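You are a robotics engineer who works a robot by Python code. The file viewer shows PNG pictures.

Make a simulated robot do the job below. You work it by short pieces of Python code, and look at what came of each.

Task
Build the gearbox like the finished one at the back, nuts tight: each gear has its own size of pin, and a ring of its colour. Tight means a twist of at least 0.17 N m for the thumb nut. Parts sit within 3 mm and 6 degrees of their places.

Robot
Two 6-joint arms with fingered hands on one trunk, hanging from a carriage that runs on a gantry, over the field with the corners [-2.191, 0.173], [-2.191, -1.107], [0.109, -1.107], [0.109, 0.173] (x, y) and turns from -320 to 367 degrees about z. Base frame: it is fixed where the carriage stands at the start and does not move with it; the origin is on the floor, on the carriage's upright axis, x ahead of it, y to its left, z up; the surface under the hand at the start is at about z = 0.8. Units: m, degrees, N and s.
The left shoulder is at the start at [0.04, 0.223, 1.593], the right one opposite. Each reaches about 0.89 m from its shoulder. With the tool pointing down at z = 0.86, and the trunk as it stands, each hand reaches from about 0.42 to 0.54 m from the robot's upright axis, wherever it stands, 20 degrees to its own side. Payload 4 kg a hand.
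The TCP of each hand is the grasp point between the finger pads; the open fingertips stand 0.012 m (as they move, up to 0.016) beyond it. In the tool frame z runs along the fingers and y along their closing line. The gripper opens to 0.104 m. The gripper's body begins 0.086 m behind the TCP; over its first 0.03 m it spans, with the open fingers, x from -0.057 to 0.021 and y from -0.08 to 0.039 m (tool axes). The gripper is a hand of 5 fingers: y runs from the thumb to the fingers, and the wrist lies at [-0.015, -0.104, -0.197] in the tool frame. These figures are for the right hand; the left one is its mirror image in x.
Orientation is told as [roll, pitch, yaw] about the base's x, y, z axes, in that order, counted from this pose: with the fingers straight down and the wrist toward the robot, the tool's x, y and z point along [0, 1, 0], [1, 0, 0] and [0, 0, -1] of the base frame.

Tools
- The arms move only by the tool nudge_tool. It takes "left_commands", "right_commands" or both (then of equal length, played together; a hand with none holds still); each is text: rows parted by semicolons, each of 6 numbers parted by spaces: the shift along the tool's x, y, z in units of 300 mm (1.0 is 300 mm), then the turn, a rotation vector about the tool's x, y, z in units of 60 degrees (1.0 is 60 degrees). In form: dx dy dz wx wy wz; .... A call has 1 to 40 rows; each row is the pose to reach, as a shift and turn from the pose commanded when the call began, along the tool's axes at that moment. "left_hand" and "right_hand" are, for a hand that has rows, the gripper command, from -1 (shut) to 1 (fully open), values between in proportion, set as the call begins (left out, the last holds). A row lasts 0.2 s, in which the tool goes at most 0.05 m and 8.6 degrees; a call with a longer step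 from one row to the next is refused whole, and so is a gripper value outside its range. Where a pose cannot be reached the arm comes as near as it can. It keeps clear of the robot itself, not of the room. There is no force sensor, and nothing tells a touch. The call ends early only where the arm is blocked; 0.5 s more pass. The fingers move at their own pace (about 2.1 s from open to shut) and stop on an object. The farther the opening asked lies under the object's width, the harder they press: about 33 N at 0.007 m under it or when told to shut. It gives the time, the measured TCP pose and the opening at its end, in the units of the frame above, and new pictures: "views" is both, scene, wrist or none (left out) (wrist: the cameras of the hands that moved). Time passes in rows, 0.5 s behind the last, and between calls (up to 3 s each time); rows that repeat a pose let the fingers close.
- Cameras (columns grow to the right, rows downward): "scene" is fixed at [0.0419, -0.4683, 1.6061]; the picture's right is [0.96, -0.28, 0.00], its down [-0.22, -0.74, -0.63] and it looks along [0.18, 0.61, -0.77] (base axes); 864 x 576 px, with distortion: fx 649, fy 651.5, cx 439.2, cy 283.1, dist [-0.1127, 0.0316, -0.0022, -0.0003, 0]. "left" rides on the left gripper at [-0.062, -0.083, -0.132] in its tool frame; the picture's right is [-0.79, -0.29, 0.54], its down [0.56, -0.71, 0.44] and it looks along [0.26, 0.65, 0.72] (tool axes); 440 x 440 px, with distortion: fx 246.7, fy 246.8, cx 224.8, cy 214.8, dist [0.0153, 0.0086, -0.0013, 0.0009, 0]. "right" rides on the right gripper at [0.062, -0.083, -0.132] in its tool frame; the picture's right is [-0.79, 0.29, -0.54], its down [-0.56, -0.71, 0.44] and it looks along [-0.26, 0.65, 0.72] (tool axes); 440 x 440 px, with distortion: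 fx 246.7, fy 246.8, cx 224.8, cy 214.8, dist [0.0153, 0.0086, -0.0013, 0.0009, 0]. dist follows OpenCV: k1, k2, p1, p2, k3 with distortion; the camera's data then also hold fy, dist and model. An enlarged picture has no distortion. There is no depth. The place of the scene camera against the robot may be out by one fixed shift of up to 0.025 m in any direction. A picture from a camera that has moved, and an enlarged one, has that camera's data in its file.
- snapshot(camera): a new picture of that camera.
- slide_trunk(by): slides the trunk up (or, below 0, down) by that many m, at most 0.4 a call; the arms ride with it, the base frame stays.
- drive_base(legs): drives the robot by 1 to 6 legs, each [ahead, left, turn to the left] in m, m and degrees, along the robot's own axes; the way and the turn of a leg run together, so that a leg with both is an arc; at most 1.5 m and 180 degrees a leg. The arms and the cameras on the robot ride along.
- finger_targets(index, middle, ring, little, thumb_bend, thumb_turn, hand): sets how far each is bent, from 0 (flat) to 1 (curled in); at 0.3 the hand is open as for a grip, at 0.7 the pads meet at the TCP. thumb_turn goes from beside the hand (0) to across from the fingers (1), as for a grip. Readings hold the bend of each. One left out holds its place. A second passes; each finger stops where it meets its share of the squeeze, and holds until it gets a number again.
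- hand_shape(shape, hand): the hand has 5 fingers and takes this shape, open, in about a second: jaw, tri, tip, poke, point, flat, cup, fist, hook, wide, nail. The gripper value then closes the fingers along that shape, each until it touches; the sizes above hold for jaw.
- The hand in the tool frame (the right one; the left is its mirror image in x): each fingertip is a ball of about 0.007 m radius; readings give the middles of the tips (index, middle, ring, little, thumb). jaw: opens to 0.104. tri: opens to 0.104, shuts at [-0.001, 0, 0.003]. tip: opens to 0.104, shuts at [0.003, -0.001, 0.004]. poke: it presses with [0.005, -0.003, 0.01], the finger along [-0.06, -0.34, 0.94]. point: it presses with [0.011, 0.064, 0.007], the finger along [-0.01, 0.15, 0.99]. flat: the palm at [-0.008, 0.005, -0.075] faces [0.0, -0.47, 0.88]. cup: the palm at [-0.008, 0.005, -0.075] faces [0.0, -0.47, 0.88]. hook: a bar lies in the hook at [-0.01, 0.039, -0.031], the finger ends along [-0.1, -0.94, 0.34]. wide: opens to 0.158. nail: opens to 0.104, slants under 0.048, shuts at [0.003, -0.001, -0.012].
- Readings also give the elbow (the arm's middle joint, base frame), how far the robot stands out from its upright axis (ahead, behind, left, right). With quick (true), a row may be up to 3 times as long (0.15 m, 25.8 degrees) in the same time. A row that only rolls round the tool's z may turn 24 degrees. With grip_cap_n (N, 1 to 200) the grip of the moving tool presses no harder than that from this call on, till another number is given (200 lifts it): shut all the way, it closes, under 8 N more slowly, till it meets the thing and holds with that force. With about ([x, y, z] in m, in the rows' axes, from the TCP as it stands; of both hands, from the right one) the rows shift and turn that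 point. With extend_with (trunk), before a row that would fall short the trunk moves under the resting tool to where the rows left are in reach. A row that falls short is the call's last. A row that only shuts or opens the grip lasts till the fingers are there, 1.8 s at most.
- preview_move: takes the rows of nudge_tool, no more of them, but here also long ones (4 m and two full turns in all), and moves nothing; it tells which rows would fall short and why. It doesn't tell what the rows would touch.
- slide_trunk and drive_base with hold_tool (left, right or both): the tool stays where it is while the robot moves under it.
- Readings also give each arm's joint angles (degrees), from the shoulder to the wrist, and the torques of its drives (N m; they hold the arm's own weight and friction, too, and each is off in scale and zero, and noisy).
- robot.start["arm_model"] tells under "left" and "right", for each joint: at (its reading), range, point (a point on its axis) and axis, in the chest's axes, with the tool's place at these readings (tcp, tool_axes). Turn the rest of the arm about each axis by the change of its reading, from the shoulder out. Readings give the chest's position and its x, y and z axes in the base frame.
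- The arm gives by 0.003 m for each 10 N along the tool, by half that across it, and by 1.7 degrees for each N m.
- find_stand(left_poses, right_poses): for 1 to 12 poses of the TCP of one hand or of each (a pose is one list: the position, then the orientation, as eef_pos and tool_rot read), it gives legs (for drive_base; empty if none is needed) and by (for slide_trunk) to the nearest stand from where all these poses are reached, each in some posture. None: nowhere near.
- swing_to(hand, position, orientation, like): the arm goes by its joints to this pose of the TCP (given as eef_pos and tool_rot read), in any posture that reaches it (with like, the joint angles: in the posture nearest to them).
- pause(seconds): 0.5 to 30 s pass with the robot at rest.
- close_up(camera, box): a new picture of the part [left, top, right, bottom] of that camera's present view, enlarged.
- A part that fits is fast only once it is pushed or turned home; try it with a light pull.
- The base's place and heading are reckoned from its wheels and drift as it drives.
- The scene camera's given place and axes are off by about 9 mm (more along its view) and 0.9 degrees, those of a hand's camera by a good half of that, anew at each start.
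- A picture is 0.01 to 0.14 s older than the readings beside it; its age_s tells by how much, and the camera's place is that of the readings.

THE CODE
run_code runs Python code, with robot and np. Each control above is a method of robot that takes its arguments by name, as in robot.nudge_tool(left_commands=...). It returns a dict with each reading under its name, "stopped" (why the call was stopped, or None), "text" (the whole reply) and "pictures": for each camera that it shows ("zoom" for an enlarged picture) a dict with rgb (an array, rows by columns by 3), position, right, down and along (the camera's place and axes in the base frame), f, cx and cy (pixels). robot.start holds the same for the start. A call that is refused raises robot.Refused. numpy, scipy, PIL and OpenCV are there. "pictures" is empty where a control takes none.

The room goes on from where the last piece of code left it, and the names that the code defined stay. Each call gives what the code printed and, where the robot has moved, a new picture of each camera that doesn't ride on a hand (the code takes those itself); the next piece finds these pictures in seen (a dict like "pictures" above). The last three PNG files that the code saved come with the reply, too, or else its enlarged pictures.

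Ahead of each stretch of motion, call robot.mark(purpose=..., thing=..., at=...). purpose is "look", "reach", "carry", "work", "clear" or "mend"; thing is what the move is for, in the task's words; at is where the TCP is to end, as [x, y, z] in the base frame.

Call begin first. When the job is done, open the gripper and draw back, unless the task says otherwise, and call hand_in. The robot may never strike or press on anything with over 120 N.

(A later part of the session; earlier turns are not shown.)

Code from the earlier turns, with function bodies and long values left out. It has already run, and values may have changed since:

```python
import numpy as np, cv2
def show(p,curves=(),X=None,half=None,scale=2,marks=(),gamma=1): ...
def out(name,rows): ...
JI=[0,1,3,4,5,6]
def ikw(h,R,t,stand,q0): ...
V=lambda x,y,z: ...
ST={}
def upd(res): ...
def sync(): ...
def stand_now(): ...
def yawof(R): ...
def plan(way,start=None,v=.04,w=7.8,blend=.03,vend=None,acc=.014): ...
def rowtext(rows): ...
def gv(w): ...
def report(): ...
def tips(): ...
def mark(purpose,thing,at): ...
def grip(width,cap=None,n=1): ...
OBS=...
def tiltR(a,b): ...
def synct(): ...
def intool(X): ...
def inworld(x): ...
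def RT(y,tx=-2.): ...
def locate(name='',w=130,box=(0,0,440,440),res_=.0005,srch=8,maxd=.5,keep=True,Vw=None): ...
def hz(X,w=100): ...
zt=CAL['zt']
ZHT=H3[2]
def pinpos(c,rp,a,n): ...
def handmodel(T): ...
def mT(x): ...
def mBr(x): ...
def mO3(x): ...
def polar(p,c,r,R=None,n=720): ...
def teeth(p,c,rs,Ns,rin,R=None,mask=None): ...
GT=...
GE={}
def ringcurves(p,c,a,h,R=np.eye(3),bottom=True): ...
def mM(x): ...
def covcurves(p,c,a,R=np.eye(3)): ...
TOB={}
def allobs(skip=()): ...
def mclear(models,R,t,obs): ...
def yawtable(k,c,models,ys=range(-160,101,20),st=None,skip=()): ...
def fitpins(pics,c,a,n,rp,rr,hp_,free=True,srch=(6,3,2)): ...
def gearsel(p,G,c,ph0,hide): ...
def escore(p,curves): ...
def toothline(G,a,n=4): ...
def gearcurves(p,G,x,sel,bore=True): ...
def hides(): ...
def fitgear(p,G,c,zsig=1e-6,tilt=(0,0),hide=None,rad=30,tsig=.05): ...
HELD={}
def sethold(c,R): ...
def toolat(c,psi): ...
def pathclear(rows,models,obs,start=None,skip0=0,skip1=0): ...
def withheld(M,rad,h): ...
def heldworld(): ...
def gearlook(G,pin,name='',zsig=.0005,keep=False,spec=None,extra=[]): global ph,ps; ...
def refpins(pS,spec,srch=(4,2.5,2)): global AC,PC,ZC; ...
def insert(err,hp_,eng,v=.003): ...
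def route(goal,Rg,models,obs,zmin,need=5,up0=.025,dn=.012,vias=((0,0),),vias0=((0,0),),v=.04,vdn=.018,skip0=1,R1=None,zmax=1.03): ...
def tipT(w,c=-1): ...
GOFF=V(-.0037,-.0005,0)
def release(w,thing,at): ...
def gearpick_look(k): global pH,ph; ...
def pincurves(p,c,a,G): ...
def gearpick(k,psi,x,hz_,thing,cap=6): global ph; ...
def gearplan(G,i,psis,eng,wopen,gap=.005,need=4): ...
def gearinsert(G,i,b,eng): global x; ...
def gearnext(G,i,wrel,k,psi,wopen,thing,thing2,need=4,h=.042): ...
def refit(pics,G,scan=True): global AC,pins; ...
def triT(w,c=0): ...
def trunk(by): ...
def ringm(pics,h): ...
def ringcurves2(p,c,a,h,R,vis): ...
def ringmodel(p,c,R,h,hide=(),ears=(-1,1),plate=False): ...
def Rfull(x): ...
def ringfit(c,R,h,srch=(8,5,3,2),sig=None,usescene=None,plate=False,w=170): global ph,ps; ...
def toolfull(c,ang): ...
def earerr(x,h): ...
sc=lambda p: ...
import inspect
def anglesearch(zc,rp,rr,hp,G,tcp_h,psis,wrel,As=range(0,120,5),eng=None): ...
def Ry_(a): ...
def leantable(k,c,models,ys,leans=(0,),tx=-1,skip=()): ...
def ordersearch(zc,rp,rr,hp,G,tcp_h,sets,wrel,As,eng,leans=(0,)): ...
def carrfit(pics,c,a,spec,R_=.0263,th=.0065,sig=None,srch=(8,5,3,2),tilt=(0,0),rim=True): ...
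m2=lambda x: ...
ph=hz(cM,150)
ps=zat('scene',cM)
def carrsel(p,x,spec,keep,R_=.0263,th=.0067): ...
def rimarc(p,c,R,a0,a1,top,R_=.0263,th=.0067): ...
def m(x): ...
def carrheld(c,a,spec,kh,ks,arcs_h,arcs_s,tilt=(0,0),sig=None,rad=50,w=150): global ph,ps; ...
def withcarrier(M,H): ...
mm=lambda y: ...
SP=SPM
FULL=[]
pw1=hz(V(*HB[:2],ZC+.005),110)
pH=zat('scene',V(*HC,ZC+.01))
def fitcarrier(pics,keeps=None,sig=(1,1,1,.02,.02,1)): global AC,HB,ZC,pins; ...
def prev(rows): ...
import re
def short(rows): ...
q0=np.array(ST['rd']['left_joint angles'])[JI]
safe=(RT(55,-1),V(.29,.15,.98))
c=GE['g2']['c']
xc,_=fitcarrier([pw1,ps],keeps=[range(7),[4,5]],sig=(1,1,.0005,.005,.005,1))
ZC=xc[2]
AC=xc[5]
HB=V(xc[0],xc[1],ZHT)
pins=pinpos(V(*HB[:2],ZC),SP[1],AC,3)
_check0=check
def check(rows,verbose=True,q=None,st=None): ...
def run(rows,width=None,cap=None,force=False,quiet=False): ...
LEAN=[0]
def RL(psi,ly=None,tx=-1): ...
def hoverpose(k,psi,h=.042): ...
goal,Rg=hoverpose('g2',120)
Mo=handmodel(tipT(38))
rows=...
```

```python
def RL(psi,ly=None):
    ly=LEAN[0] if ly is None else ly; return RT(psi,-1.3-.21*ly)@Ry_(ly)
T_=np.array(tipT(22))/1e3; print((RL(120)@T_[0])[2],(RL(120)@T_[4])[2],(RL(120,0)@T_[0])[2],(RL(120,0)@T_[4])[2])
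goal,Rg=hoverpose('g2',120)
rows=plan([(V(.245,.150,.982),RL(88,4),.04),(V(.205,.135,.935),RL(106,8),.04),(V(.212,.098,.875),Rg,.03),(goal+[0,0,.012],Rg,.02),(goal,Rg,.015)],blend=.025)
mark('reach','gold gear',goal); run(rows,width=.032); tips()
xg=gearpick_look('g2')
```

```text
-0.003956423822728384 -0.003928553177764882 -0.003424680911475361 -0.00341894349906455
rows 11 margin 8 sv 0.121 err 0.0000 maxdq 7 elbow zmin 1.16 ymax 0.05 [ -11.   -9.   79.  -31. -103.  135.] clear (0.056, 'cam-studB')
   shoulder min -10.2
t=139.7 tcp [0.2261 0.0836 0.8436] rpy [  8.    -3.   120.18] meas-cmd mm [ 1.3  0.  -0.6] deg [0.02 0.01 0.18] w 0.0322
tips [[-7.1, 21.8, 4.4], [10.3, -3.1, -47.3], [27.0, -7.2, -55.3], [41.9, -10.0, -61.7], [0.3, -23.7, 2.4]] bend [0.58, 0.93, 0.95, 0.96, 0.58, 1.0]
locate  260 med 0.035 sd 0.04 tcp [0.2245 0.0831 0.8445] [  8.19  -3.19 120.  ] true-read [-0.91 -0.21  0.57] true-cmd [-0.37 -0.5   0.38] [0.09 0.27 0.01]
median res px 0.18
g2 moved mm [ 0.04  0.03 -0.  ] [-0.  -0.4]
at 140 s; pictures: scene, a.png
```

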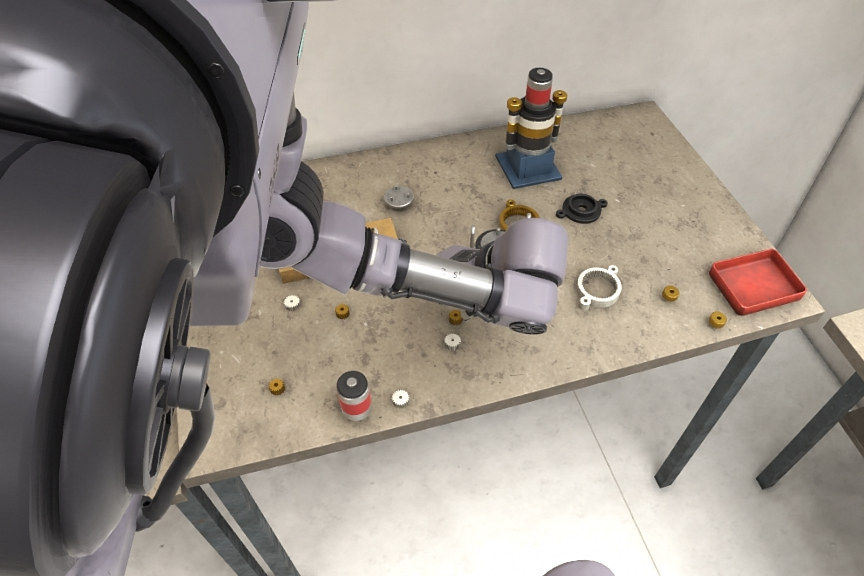

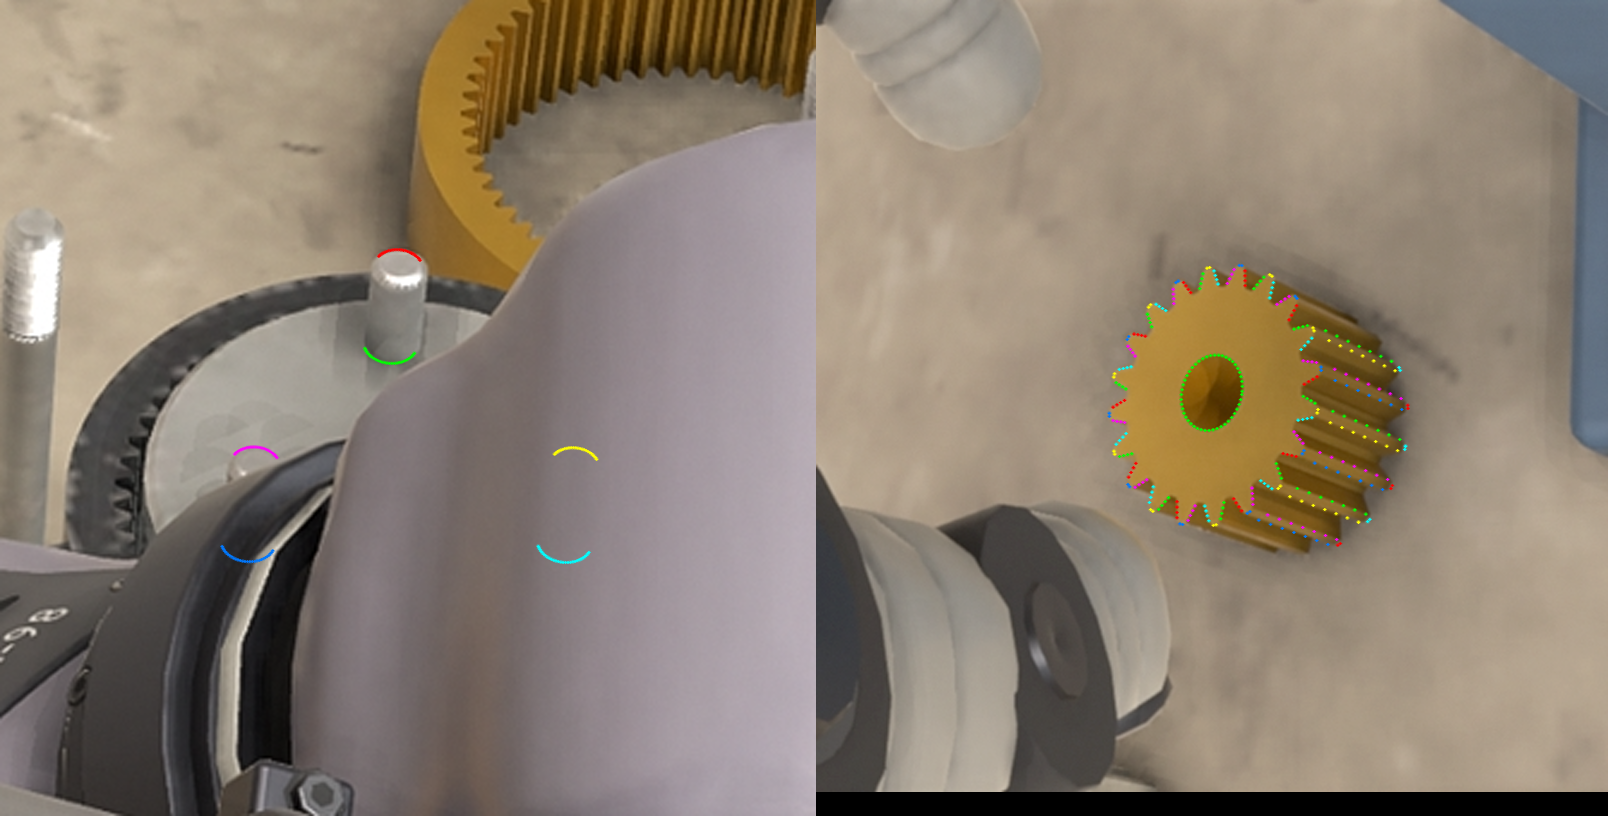

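```python
PP=V(-.0037,-.0005,.0034)
def gearpick(k,psi,x,hb,thing,cap=6):
    global ph
    G=GT[k[0]]; c=x[:3]; synct(); Rg=RL(psi); g=V(c[0],c[1],zt+hb)-Rg@PP
    print('clear',mclear([handmodel(tipT(G['ro']*2e3+10))],Rg,g,allobs((k,))))
    mark('reach',thing,g); rows=plan([(g+[0,0,.018],Rg,.012),(g,Rg,.01)],blend=.008); run(rows); grip(0,cap=cap); tips()
    locate('',keep=False); ph=hz(c,74); x,cv=fitgear(ph,G,c); print('shift',np.round((x[:3]-c)*1e3,2),'tilt',np.round(np.degrees(x[3:5]),1))
    sethold(x[:3],tiltR(*x[3:5])); print('held',HELD['c']*1e3,'ball z',(inworld(PP)[2]-zt)*1e3); synct(); TOB.pop(k,None)
    out('b.png',[[show(ph,cv,scale=1.5,gamma=.7)]]); return x
G=GT['g']; x=gearpick('g2',120,xg,.0088,'gold gear')
```

```text
clear (13, 'w2')
rows 4 margin 13 sv 0.129 err 0.0000 maxdq 2 elbow zmin 1.15 ymax 0.02 [ -9.  -8.  71. -30. -98. 138.] clear (0.04, 'cam-housing')
   shoulder min -8.6
t=140.9 tcp [0.2279 0.0842 0.814 ] rpy [  8.1   -2.9  119.98] meas-cmd mm [ 2.6  0.5 -0.3] deg [-0.12  0.05 -0.02] w 0.0325
rows 1 margin 15 sv 0.129 err 0.0000 maxdq 1 elbow zmin 1.15 ymax 0.02 [ -9.  -8.  71. -30. -98. 138.] clear (0.04, 'cam-housing')
   shoulder min -7.9
t=142.4 tcp [0.2281 0.0839 0.8136] rpy [  7.9   -3.   119.88] meas-cmd mm [ 2.8  0.2 -0.7] deg [ 0.07 -0.08 -0.13] w 0.0159
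tips [[-6.3, 12.9, 3.9], [9.9, -3.0, -49.6], [26.0, -7.5, -57.8], [41.1, -10.1, -63.9], [1.3, -14.6, 3.3]] bend [0.65, 0.94, 0.96, 0.97, 0.64, 1.0]
locate  112 med 0.041 sd 0.10 tcp [0.2267 0.0833 0.8146] [  8.11  -2.88 119.94] true-read [-1.1  -0.99 -0.27] true-cmd [ 1.28 -0.33  0.26] [-0.14  0.05 -0.06]
median res px 0.26
shift [ 0.2  -1.21 -0.  ] tilt [-0.4 -0.4]
held [-1.7887 -0.5046 -0.3209] ball z 9.051792080847164
at 142 s; pictures: scene, b.png
```

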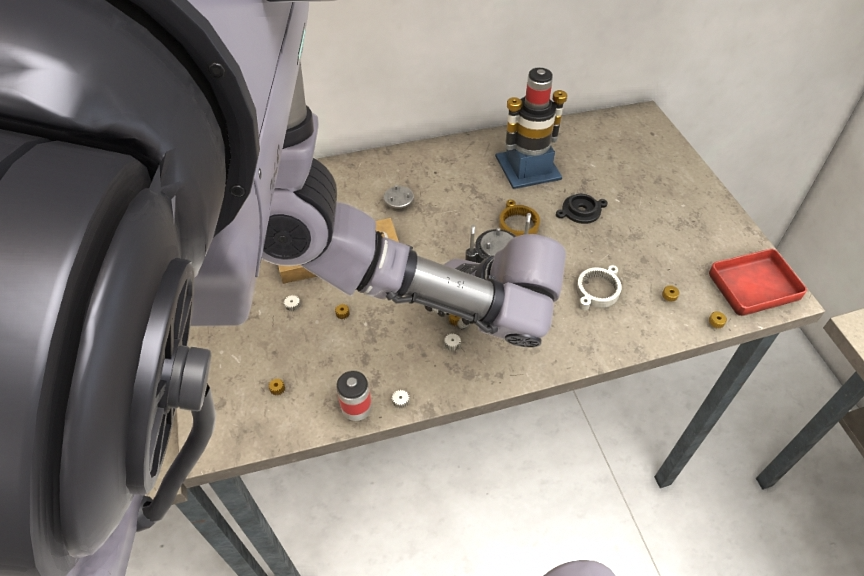

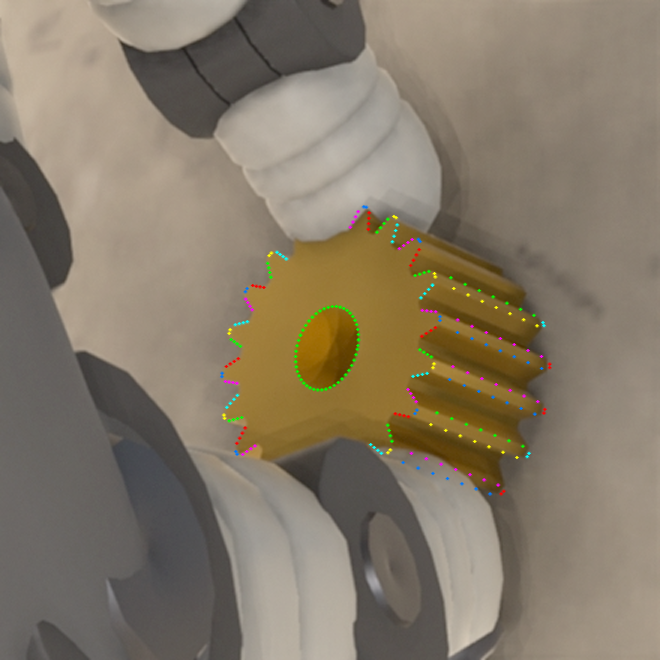

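```python
def placetable(G,idx,psis,eng,wopen):
    Ms=[handmodel(tipT(wopen,0)),handmodel(np.array(ST['rd']['left_fingertips'])*1e3)]
    for i in idx:
        s='pin%d:'%i
        for psi in psis:
            goal,Rg=toolat(pins[i]+[0,0,SP[3]+G['h']-eng],psi)
            a=mclear(Ms,Rg,goal,{k:o for k,o in OBS.items() if k.startswith('stud')}); b=mclear(Ms[:1],Rg,goal,{k:o for k,o in OBS.items() if k.startswith('pin') and k!='pin%d'%i})
            q=ikw('left',Rg,goal+[0,0,.02],stand_now(),[-20,20,100,0,-50,0])[0]
            s+=' %d:[%d %d j%d]'%(psi,a[0],b[0],q[1])
        print(s)
placetable(G,(0,1,2),range(40,121,10),.008,25)
```

```text
pin0: 40:[9 3 j0] 50:[15 3 j0] 60:[19 4 j-1] 70:[17 6 j-2] 80:[15 8 j-2] 90:[13 5 j-1] 100:[11 3 j0] 110:[9 3 j1] 120:[6 4 j2]
pin1: 40:[1 3 j-5] 50:[-1 0 j-6] 60:[-3 0 j-7] 70:[-5 1 j-7] 80:[-7 4 j-7] 90:[-8 8 j-6] 100:[-9 12 j-4] 110:[-9 16 j-3] 120:[-5 15 j-1]
pin2: 40:[-9 15 j-5] 50:[-7 18 j-6] 60:[-3 19 j-7] 70:[2 15 j-7] 80:[7 11 j-6] 90:[10 7 j-5] 100:[12 3 j-4] 110:[16 0 j-3] 120:[19 0 j-1]
at 142 s; pictures: none, as the robot has not moved
```

```python
Mh=withheld(handmodel(np.array(ST['rd']['left_fingertips'])*1e3),G['ro'],G['h'])
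goal,Rg=toolat(pins[0]+[0,0,SP[3]+G['h']+.005],80); R0,t0=ST['cmd']; Rm=lambda y:toolat(V(0,0,0),y)[1]
rows=plan([(t0+[0,0,.025],R0,.015),(V(.208,.115,.885),Rm(114),.035),(V(.222,.178,.935),Rm(98),.04),(V(.295,.182,.95),Rm(84),.035),(goal+[0,0,.008],Rg,.02),(goal,Rg,.012)],blend=[.015,.03,.035,.02,.006])
check(rows); print(pathclear(rows,[Mh],allobs()))
for r in rows: print(r[1],round(yawof(r[0])),mclear([Mh],*r,allobs()))
```

```text
rows 11 margin 10 sv 0.133 err 0.0000 maxdq 8 elbow zmin 1.15 ymax 0.09 [-15.  -2.  97. -42. -93.  92.] clear (0.045, 'cam-housing')
   shoulder min -8.4
(8, 'studA', 7)
[0.2267 0.0833 0.8233] 120 (14, 'foot5')
[0.2253 0.0856 0.84  ] 119 (18, 'earA')
[0.217  0.0997 0.8631] 117 (18, 'studA')
[0.2113 0.1213 0.8885] 112 (21, 'studA')
[0.2155 0.1487 0.9117] 105 (21, 'studA')
[0.2278 0.1709 0.9305] 98 (15, 'studA')
[0.2535 0.1797 0.9414] 92 (9, 'studA')
[0.2847 0.1803 0.9476] 86 (18, 'studA')
[0.3027 0.1667 0.9468] 82 (17, 'pin0')
[0.3104 0.1514 0.9428] 80 (14, 'pin0')
[0.3111 0.15   0.9354] 80 (10, 'pin0')
at 142 s; pictures: none, as the robot has not moved
```

```python
rows=plan([(t0+[0,0,.025],R0,.015),(V(.208,.115,.885),Rm(114),.035),(V(.218,.185,.938),Rm(98),.04),(V(.295,.188,.952),Rm(84),.035),(goal+[0,0,.008],Rg,.02),(goal,Rg,.012)],blend=[.015,.03,.035,.02,.006])
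print(pathclear(rows,[Mh],allobs()))
mark('carry','gold gear',goal-[0,0,.013]); run(rows); tips()
x,b=gearlook(G,pins[0],spec=SP)
```

```text
(10, 'pin0', 10)
rows 11 margin 10 sv 0.132 err 0.0000 maxdq 8 elbow zmin 1.15 ymax 0.10 [-15.  -2.  97. -42. -93.  92.] clear (0.046, 'cam-housing')
   shoulder min -8.4
t=145.0 tcp [0.312  0.1498 0.9338] rpy [ 8.   -3.8  79.98] meas-cmd mm [ 0.9 -0.2 -1.6] deg [ 0.31 -0.32  0.21] w 0.015
tips [[-7.0, 14.1, 4.2], [9.3, -2.7, -53.6], [26.7, -5.5, -62.7], [42.1, -9.7, -66.9], [0.8, -16.0, 2.9]] bend [0.65, 0.97, 0.99, 1.0, 0.64, 1.0]
locate  814 med 0.028 sd 0.02 tcp [0.3099 0.1501 0.9352] [ 8.14 -3.71 79.99] true-read [-0.45 -0.34 -0.  ] true-cmd [-1.23  0.13 -0.15] [ 0.24 -0.17  0.24]
median res px 0.17
in tool [-0.85  0.71  1.14] was [-1.79 -0.5  -0.32] tilt [-1.7 -0. ] bottom-pin base mm [-2.1   1.23 16.33]
at 145 s; pictures: scene, a.png
```

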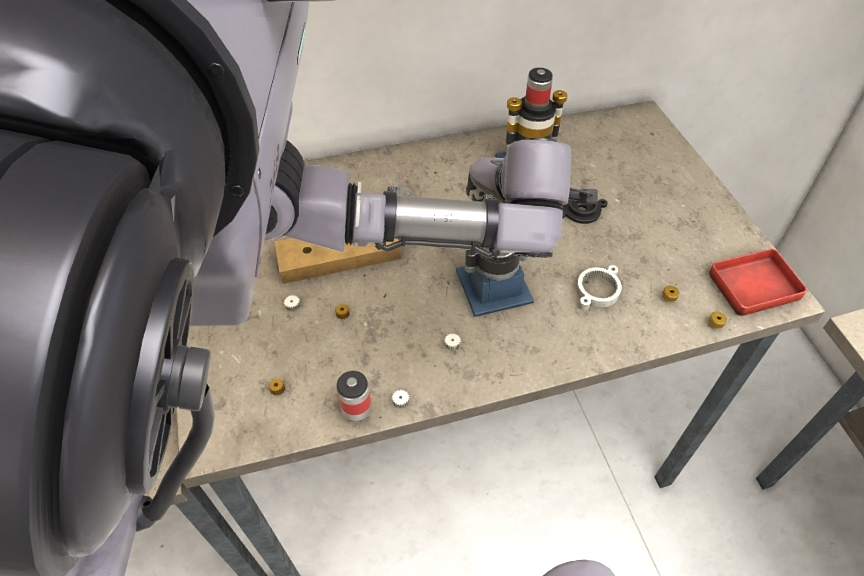

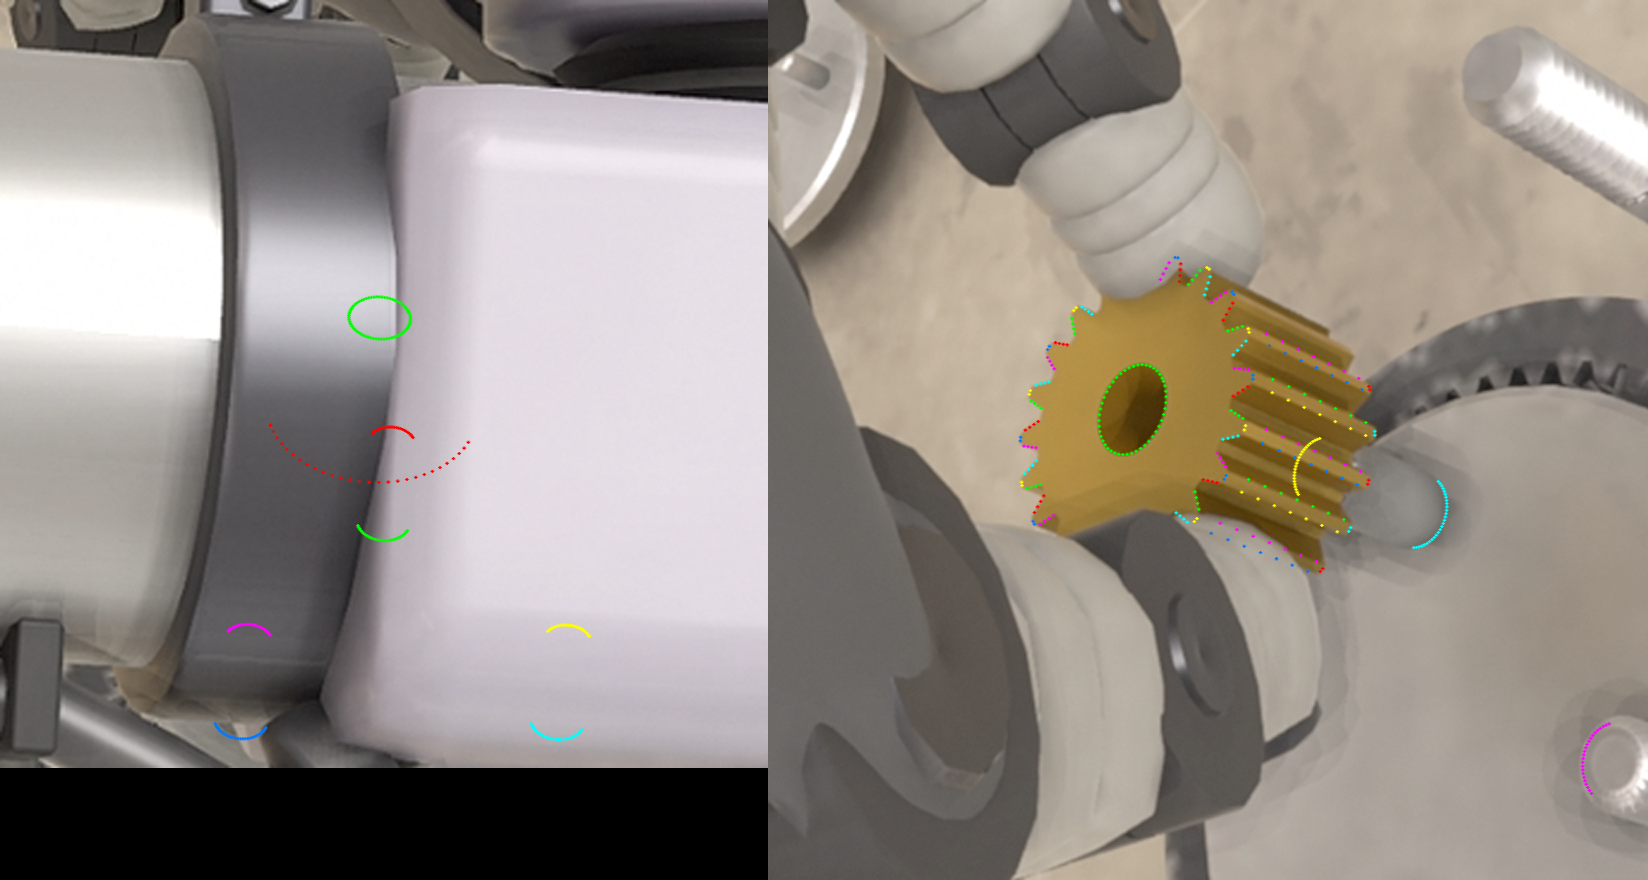

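```python
GT['g'].update(ro=.01089,hm=.01287,rb=.00316); GT['w'].update(ro=.01238,hm=.0099,rb=.00234); G=GT['g']
x,b=gearlook(G,pins[0],spec=SP)
c,tl=heldworld(); x2,_=fitgear(ph,G,c,tilt=tl); print(intool(x2[:3])*1e3,np.degrees(x2[3:5]),(x2[:3]-tiltR(*x2[3:5])@V(0,0,G['h'])-pins[0])*1e3)
```

```text
locate  814 med 0.027 sd 0.02 tcp [0.3099 0.1501 0.9352] [ 8.14 -3.71 79.99] true-read [-0.46 -0.34 -0.  ] true-cmd [-1.23  0.13 -0.15] [ 0.24 -0.17  0.24]
median res px 0.18
in tool [-1.47 -0.12 -0.18] was [-1.79 -0.5  -0.32] tilt [-1.7 -0.1] bottom-pin base mm [-1.47  0.19 17.49]
median res px 0.17
[-1.5093 -0.1723 -0.2592] [-1.7329 -0.062 ] [-1.4357  0.1253 17.5612]
at 145 s; pictures: a.png
```

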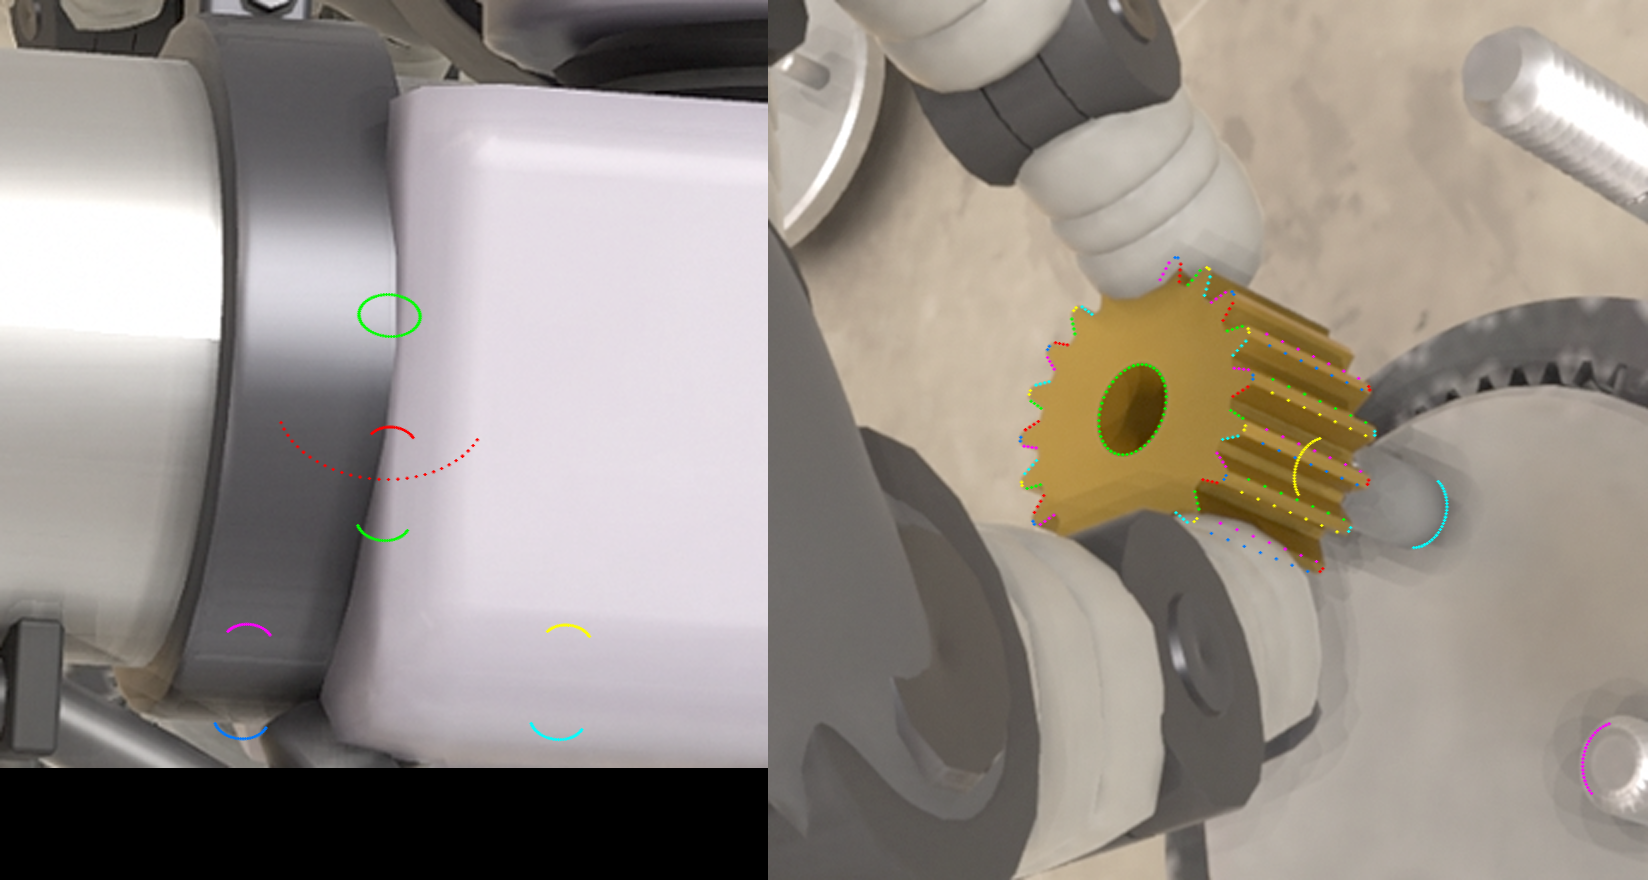

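```python
def gearins(G,i,b,eng):
    global x
    err=b-pins[i]; sethold(x[:3],tiltR(*x[3:5])); insert(err,SP[3],eng)
    x,b=gearlook(G,pins[i],spec=SP); return b
b=gearins(G,0,b,.008)
```

```text
rows 5 margin 21 sv 0.144 err 0.0000 maxdq 1 elbow zmin 1.16 ymax 0.06 [-14.  -2.  95. -42. -92.  94.] clear (0.069, 'wrist-studA')
   shoulder min -2.1
t=146.3 tcp [0.3121 0.1518 0.9221] rpy [ 7.9  -3.6  80.18] meas-cmd mm [ 0.7  1.8 -0.3] deg [-0.15 -0.22  0.17] w 0.0151
tips [[-7.0, 14.1, 4.2], [9.3, -2.7, -53.6], [26.7, -5.5, -62.7], [42.1, -9.7, -66.9], [0.8, -16.0, 2.9]] bend [0.65, 0.97, 0.99, 1.0, 0.64, 1.0]
locate  814 med 0.028 sd 0.02 tcp [0.3113 0.1504 0.9234] [ 8.04 -3.65 80.07] true-read [0.24 0.45 0.58] true-cmd [-0.03  0.5   0.99] [-0.08 -0.09  0.07]
median res px 0.16
in tool [-1.48 -0.26 -0.34] was [-1.47 -0.12 -0.18] tilt [-2.8 -1.2] bottom-pin base mm [0.24 0.1  5.86]
at 146 s; pictures: scene, a.png
```

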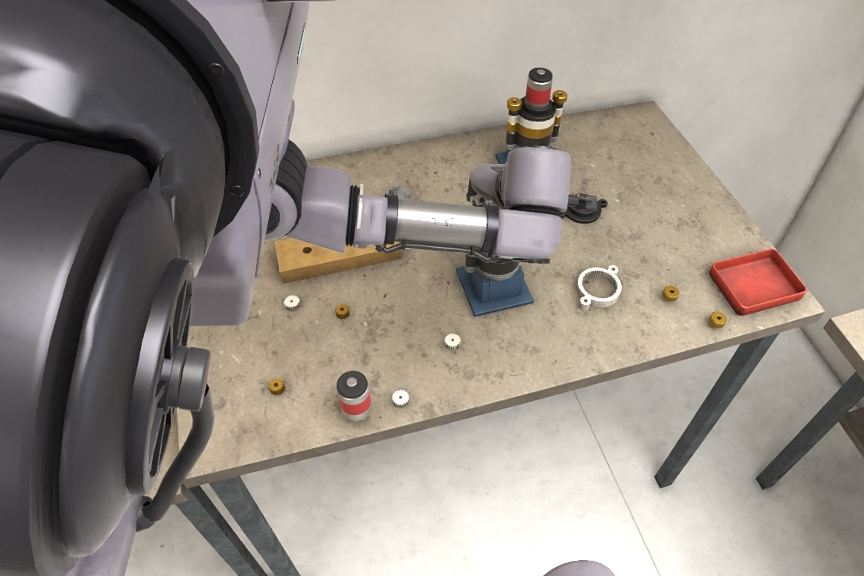

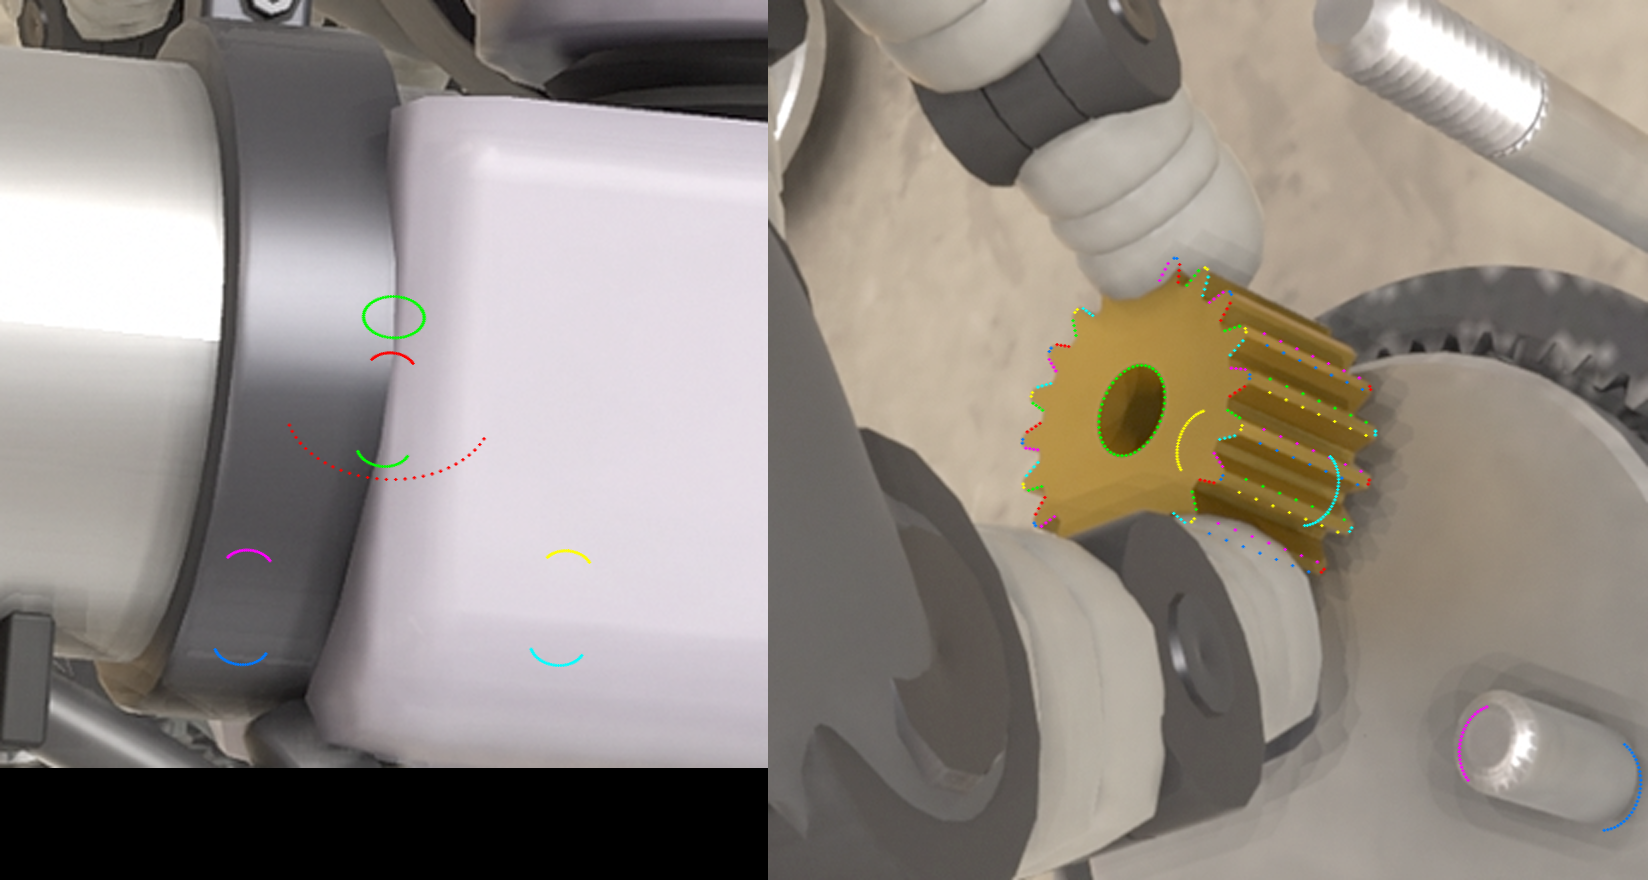

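```python
synct(); FULL.append(0); OBS['pin0']=(pins[0][:2],G['ro'],ZC+G['h']); LEAN[0]=0
goal,Rg=hoverpose('g1',-125); Mo=handmodel(tipT(32)); R0,t0=ST['cmd']
best=[]
for v1 in ((.30,.20),(.28,.21),(.30,.23)):
  for v2 in ((.20,.21),(.22,.19),(.18,.17),(.2,.13)):
    for y1,y2 in ((20,-50),(0,-70),(40,-40),(-20,-80)):
        way=[(t0+[0,.004,.03],R0,.02),(V(*v1,.985),RL(y1,2),.04),(V(*v2,.975),RL(y2),.04),(goal+[0,0,.03],Rg,.03),(goal,Rg,.018)]
        rows=plan(way,blend=[.02,.04,.04,.025]); w=check(rows,False)
        if w[2]<1e-3 and w[6]>.005 and w[0]>1: best.append((len(rows),round(w[3]),round(w[1],3),pathclear(rows,[Mo],allobs(),skip0=1),v1,v2,y1,y2,rows))
best.sort(key=lambda b:(b[1],b[0]))
for b_ in best[:6]: print(b_[:-1])
```

```text
(34, 12, np.float64(0.053), (11, 'pin0', 1), (0.3, 0.2), (0.2, 0.13), 40, -40)
(34, 12, np.float64(0.049), (11, 'pin0', 1), (0.28, 0.21), (0.2, 0.13), 40, -40)
(34, 13, np.float64(0.046), (11, 'pin0', 1), (0.3, 0.2), (0.2, 0.13), 20, -50)
(34, 13, np.float64(0.046), (11, 'pin0', 1), (0.3, 0.23), (0.2, 0.13), 40, -40)
(33, 14, np.float64(0.034), (11, 'pin0', 1), (0.3, 0.2), (0.2, 0.13), 0, -70)
(34, 14, np.float64(0.039), (11, 'pin0', 1), (0.28, 0.21), (0.2, 0.13), 20, -50)
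at 146 s; pictures: none, as the robot has not moved
```

```python
way=[(t0+[0,.002,.035],R0,.02),(V(.30,.16,.992),RL(50,2),.04),(V(.20,.135,.985),RL(-40),.04),(goal+[0,0,.03],Rg,.03),(goal,Rg,.018)]
rows=plan(way,blend=[.02,.04,.04,.025]); w=check(rows); pc=pathclear(rows,[Mo],allobs(),skip0=1); print(pc); assert pc[0]>=8 and w[3]<16
release(.025,'gold gear',t0+[0,0,.05]); 
locate('',keep=False); ph=hz(pins[0]+[0,0,.008],90); x,cv=fitgear(ph,G,pins[0]+[0,0,G['h']],zsig=1); print('seated top-ZC',(x[:3]-pins[0])*1e3,np.degrees(x[3:5]))
out('b.png',[[show(ph,cv,scale=1.5,gamma=.7)]])
if abs(x[2]-ZC-.013)<.002:
    mark('reach','gold gear',goal); run(rows,width=.032); xg=gearpick_look('g1')
```

```text
rows 34 margin 0 sv 0.045 err 0.0005 maxdq 12 elbow zmin 1.16 ymax 0.36 [ -44.   26.  105.   60.  -74. -119.] clear (0.078, 'wrist-studA')
   shoulder min -1.9
(12, 'pin0', 1)
rows 1 margin 21 sv 0.144 err 0.0000 maxdq 0 elbow zmin 1.16 ymax 0.06 [-15.  -2.  95. -42. -92.  94.] clear (0.07, 'wrist-studA')
   shoulder min -1.9
t=147.8 tcp [0.312  0.1518 0.9221] rpy [ 7.9  -3.6  80.18] meas-cmd mm [ 0.7  1.3 -1.3] deg [-0.07 -0.13  0.1 ] w 0.0239
tips [[-7.1, 19.8, 4.1], [9.9, -4.7, -47.9], [25.8, -6.8, -55.9], [41.9, -10.3, -63.1], [0.0, -20.5, 3.3]] bend [0.6, 0.93, 0.96, 0.97, 0.61, 1.0]
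locate  803 med 0.028 sd 0.02 tcp [0.3111 0.1505 0.923 ] [ 8.   -3.66 80.07] true-read [0.15 0.5  0.24] true-cmd [-0.17  0.05 -0.45] [ 0.   -0.04 -0.01]
median res px 0.17
seated top-ZC [ 0.0164  0.032  12.7489] [-0.1723 -0.0871]
rows 34 margin 0 sv 0.045 err 0.0004 maxdq 12 elbow zmin 1.16 ymax 0.36 [ -44.   26.  105.   60.  -74. -119.] clear (0.078, 'wrist-studA')
   shoulder min -1.9
Traceback (most recent call last):
  File "code128", line 7, in <module>
    mark('reach','gold gear',goal); run(rows,width=.032); xg=gearpick_look('g1')
                                    ~~~^^^^^^^^^^^^^^^^^
  File "code119", line 16, in run
    tx=prev(rows[i:i+40]); assert 'fall short' not in tx,tx
                                  ^^^^^^^^^^^^^^^^^^^^^^
AssertionError: left hand would fall short: row 28 (row 28: the arm would meet the robot's body; short by 0.007 m and 211.0 degrees; another posture of the arm reaches the last pose; with extend_with the robot looks for a place from which the rows are in reach)
left fingertips at the last pose, as now bent (base frame): [[0.049, 0.129, 0.839], [0.076, 0.139, 0.89], [0.091, 0.133, 0.898], [0.106, 0.126, 0.905], [0.077, 0.157, 0.839]]
at 148 s; pictures: scene, b.png
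```

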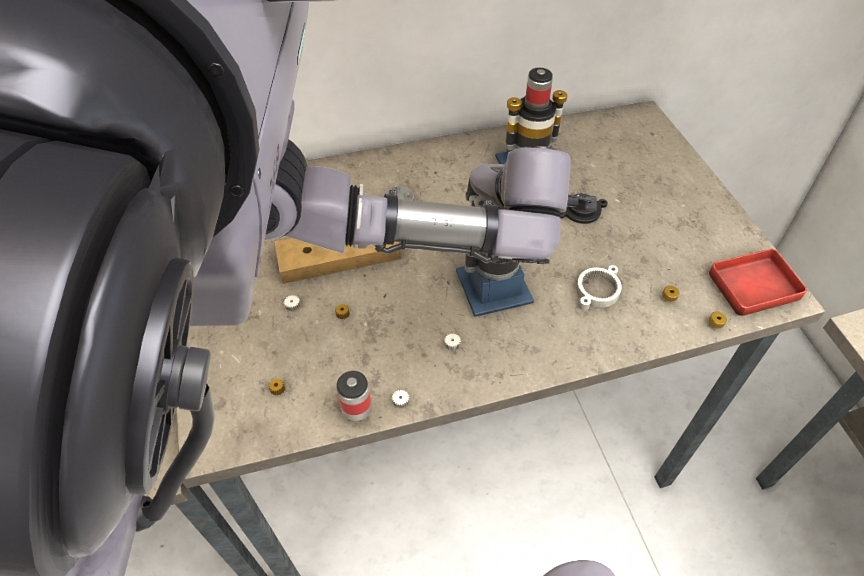

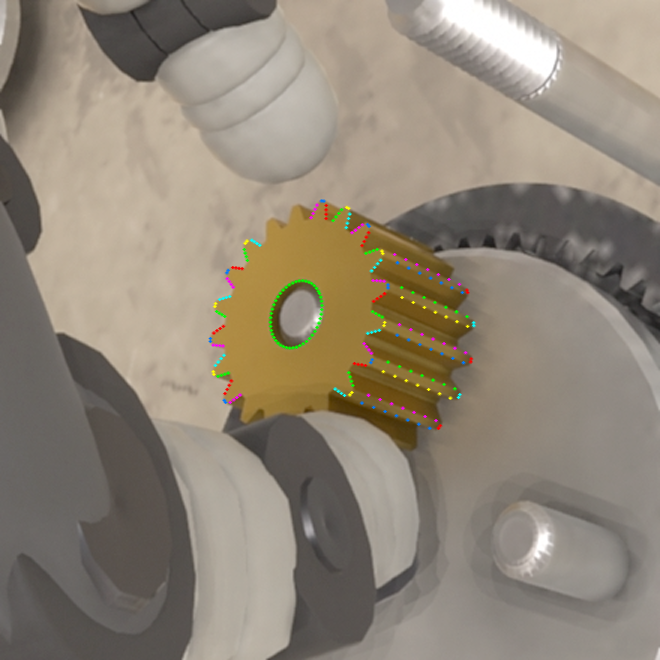

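```python
synct(); R0,t0=ST['cmd']; best=[]
for v2 in ((.22,.14,.985),(.20,.15,.96),(.18,.16,.94),(.22,.18,.96)):
    for y1,y2 in ((40,-60),(40,-80),(20,-80),(20,-100),(0,-100)):
        way=[(t0+[0,.002,.035],R0,.02),(V(.30,.16,.992),RL(y1,2),.04),(V(*v2),RL(y2),.04),(goal+[0,0,.03],Rg,.03),(goal,Rg,.018)]
        rows=plan(way,blend=[.02,.04,.04,.025]); w=check(rows,False)
        if w[2]<1e-4 and w[6]>.005 and w[0]>3:
            pc=pathclear(rows,[Mo],allobs(),skip0=1)
            if pc[0]>=10: best.append((len(rows),round(w[3]),round(w[0]),round(w[1],3),pc,v2,y1,y2,rows))
best.sort(key=lambda b:(b[1]+b[0],-b[2]))
for b_ in best[:6]: print(b_[:-1])
rows=best[0][-1]; mark('reach','gold gear',goal); run(rows,width=.032); xg=gearpick_look('g1')
```

```text
(33, 14, 6, np.float64(0.044), (10, 'studA', 18), (0.2, 0.15, 0.96), 0, -100)
(34, 15, 5, np.float64(0.029), (12, 'pin0', 1), (0.22, 0.14, 0.985), 20, -100)
(34, 15, 5, np.float64(0.029), (12, 'pin0', 1), (0.22, 0.14, 0.985), 0, -100)
(33, 20, 5, np.float64(0.029), (12, 'pin0', 1), (0.22, 0.18, 0.96), 0, -100)
(33, 20, 4, np.float64(0.028), (12, 'pin0', 1), (0.22, 0.18, 0.96), 20, -100)
rows 33 margin 6 sv 0.044 err 0.0000 maxdq 14 elbow zmin 1.16 ymax 0.39 [ -44.   26.  105.   60.  -74. -119.] clear (0.077, 'wrist-studA')
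   shoulder min -1.9
Traceback (most recent call last):
  File "code129", line 11, in <module>
    rows=best[0][-1]; mark('reach','gold gear',goal); run(rows,width=.032); xg=gearpick_look('g1')
                                                      ~~~^^^^^^^^^^^^^^^^^
  File "code119", line 16, in run
    tx=prev(rows[i:i+40]); assert 'fall short' not in tx,tx
                                  ^^^^^^^^^^^^^^^^^^^^^^
AssertionError: left hand would fall short: row 26, 27, 28, 29, 30, 31, 32, 33 (row 26: joint 5 at its end (1 is at the shoulder); short by 0.007 m and 141.0 degrees; another posture of the arm reaches the last pose; with extend_with the robot looks for a place from which the rows are in reach)
left fingertips at the last pose, as now bent (base frame): [[0.049, 0.129, 0.839], [0.077, 0.139, 0.891], [0.092, 0.133, 0.899], [0.107, 0.126, 0.905], [0.077, 0.157, 0.839]]
at 148 s; pictures: scene
```

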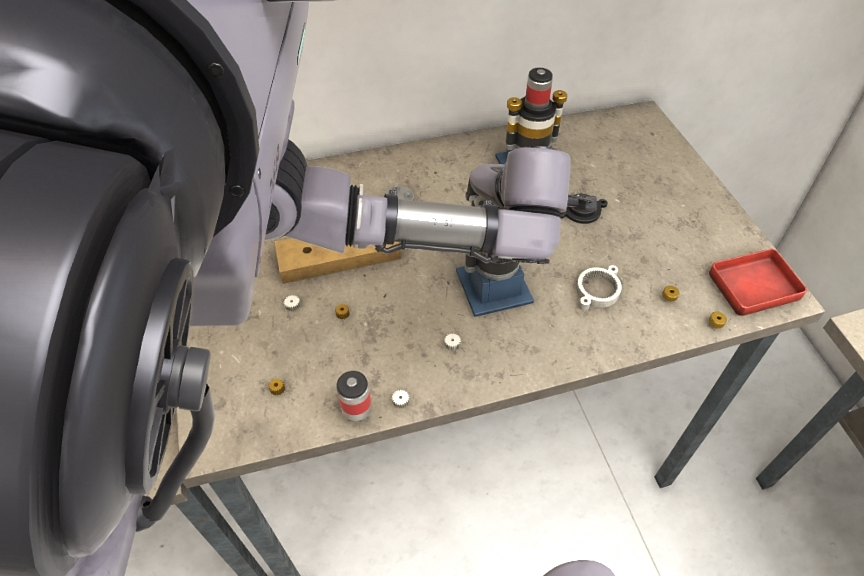

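```python
_rowtext0=rowtext
def rowtext(rows):
    A=np.array([[float(v) for v in r.split()] for r in _rowtext0(rows).split(';')]); pv=np.zeros(3)
    for a in A:
        n=np.linalg.norm(a[3:])
        if n>1e-6:
            alt=a[3:]*(1-6/n)
            if np.linalg.norm(alt-pv)<np.linalg.norm(a[3:]-pv): a[3:]=alt
        pv=a[3:]
    return '; '.join(' '.join('%.5f'%v for v in a) for a in A)
rows=best[1][-1]; print(rowtext(rows).split(';')[23:29]); print(prev(rows)[:300]); print(prev(best[0][-1])[:300])
```

```text
[' 0.29311 -0.06124 -0.17451 -0.18330 -0.13231 2.78134', ' 0.31079 -0.06881 -0.16909 -0.19814 -0.13076 2.90706', ' 0.36015 -0.08250 -0.12931 -0.21173 -0.12695 3.02065', ' 0.43288 -0.09991 -0.06154 -0.22044 -0.12168 3.09982', ' 0.50279 -0.11626 0.00489 -0.22719 -0.11655 3.16351', ' 0.57271 -0.13261 0.07133 -0.23402 -0.11122 3.22720']
every row is in reach
left fingertips at the last pose, as now bent (base frame): [[0.049, 0.129, 0.839], [0.077, 0.139, 0.891], [0.092, 0.133, 0.899], [0.107, 0.126, 0.905], [0.077, 0.157, 0.839]]
every row is in reach
left fingertips at the last pose, as now bent (base frame): [[0.049, 0.129, 0.839], [0.077, 0.139, 0.891], [0.092, 0.133, 0.899], [0.107, 0.126, 0.905], [0.077, 0.157, 0.839]]
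at 148 s; pictures: scene
```

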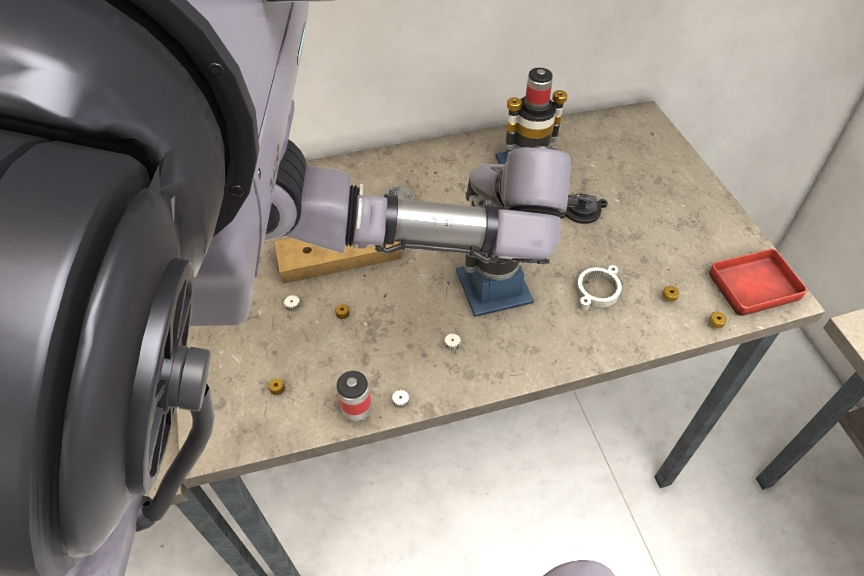

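```python
way=[(t0+[0,.002,.035],R0,.02),(V(.30,.16,.996),RL(0,2),.04),(V(.195,.145,.97),RL(-100),.04),(goal+[0,0,.03],Rg,.03),(goal,Rg,.018)]
rows=plan(way,blend=[.02,.04,.04,.025]); w=check(rows); pc=pathclear(rows,[Mo],allobs(),skip0=4); print(pc); assert pc[0]>=13 and w[3]<17 and w[0]>3
run(rows,width=.032); xg=gearpick_look('g1')
```

```text
rows 33 margin 4 sv 0.035 err 0.0000 maxdq 15 elbow zmin 1.16 ymax 0.39 [ -44.   26.  105.   60.  -74. -119.] clear (0.078, 'wrist-studA')
   shoulder min -1.9
(18, 'studA', 18)
rows 33 margin 4 sv 0.035 err 0.0000 maxdq 15 elbow zmin 1.16 ymax 0.39 [ -44.   26.  105.   60.  -74. -119.] clear (0.078, 'wrist-studA')
   shoulder min -1.9
t=154.9 tcp [0.0655 0.1428 0.8431] rpy [   0.1    -1.3  -125.12] meas-cmd mm [ 0.9  0.8 -0.5] deg [-0.06 -0.08 -0.12] w 0.0304
locate  780 med 0.028 sd 0.02 tcp [0.0654 0.1413 0.8429] [   0.18   -1.38 -125.3 ] true-read [ 0.74  0.04 -0.2 ] true-cmd [ 0.76 -0.67 -0.73] [-0.17 -0.1  -0.29]
median res px 0.14
g1 moved mm [-0.05  0.15  0.  ] [-0.3 -0. ]
at 155 s; pictures: scene, a.png
```

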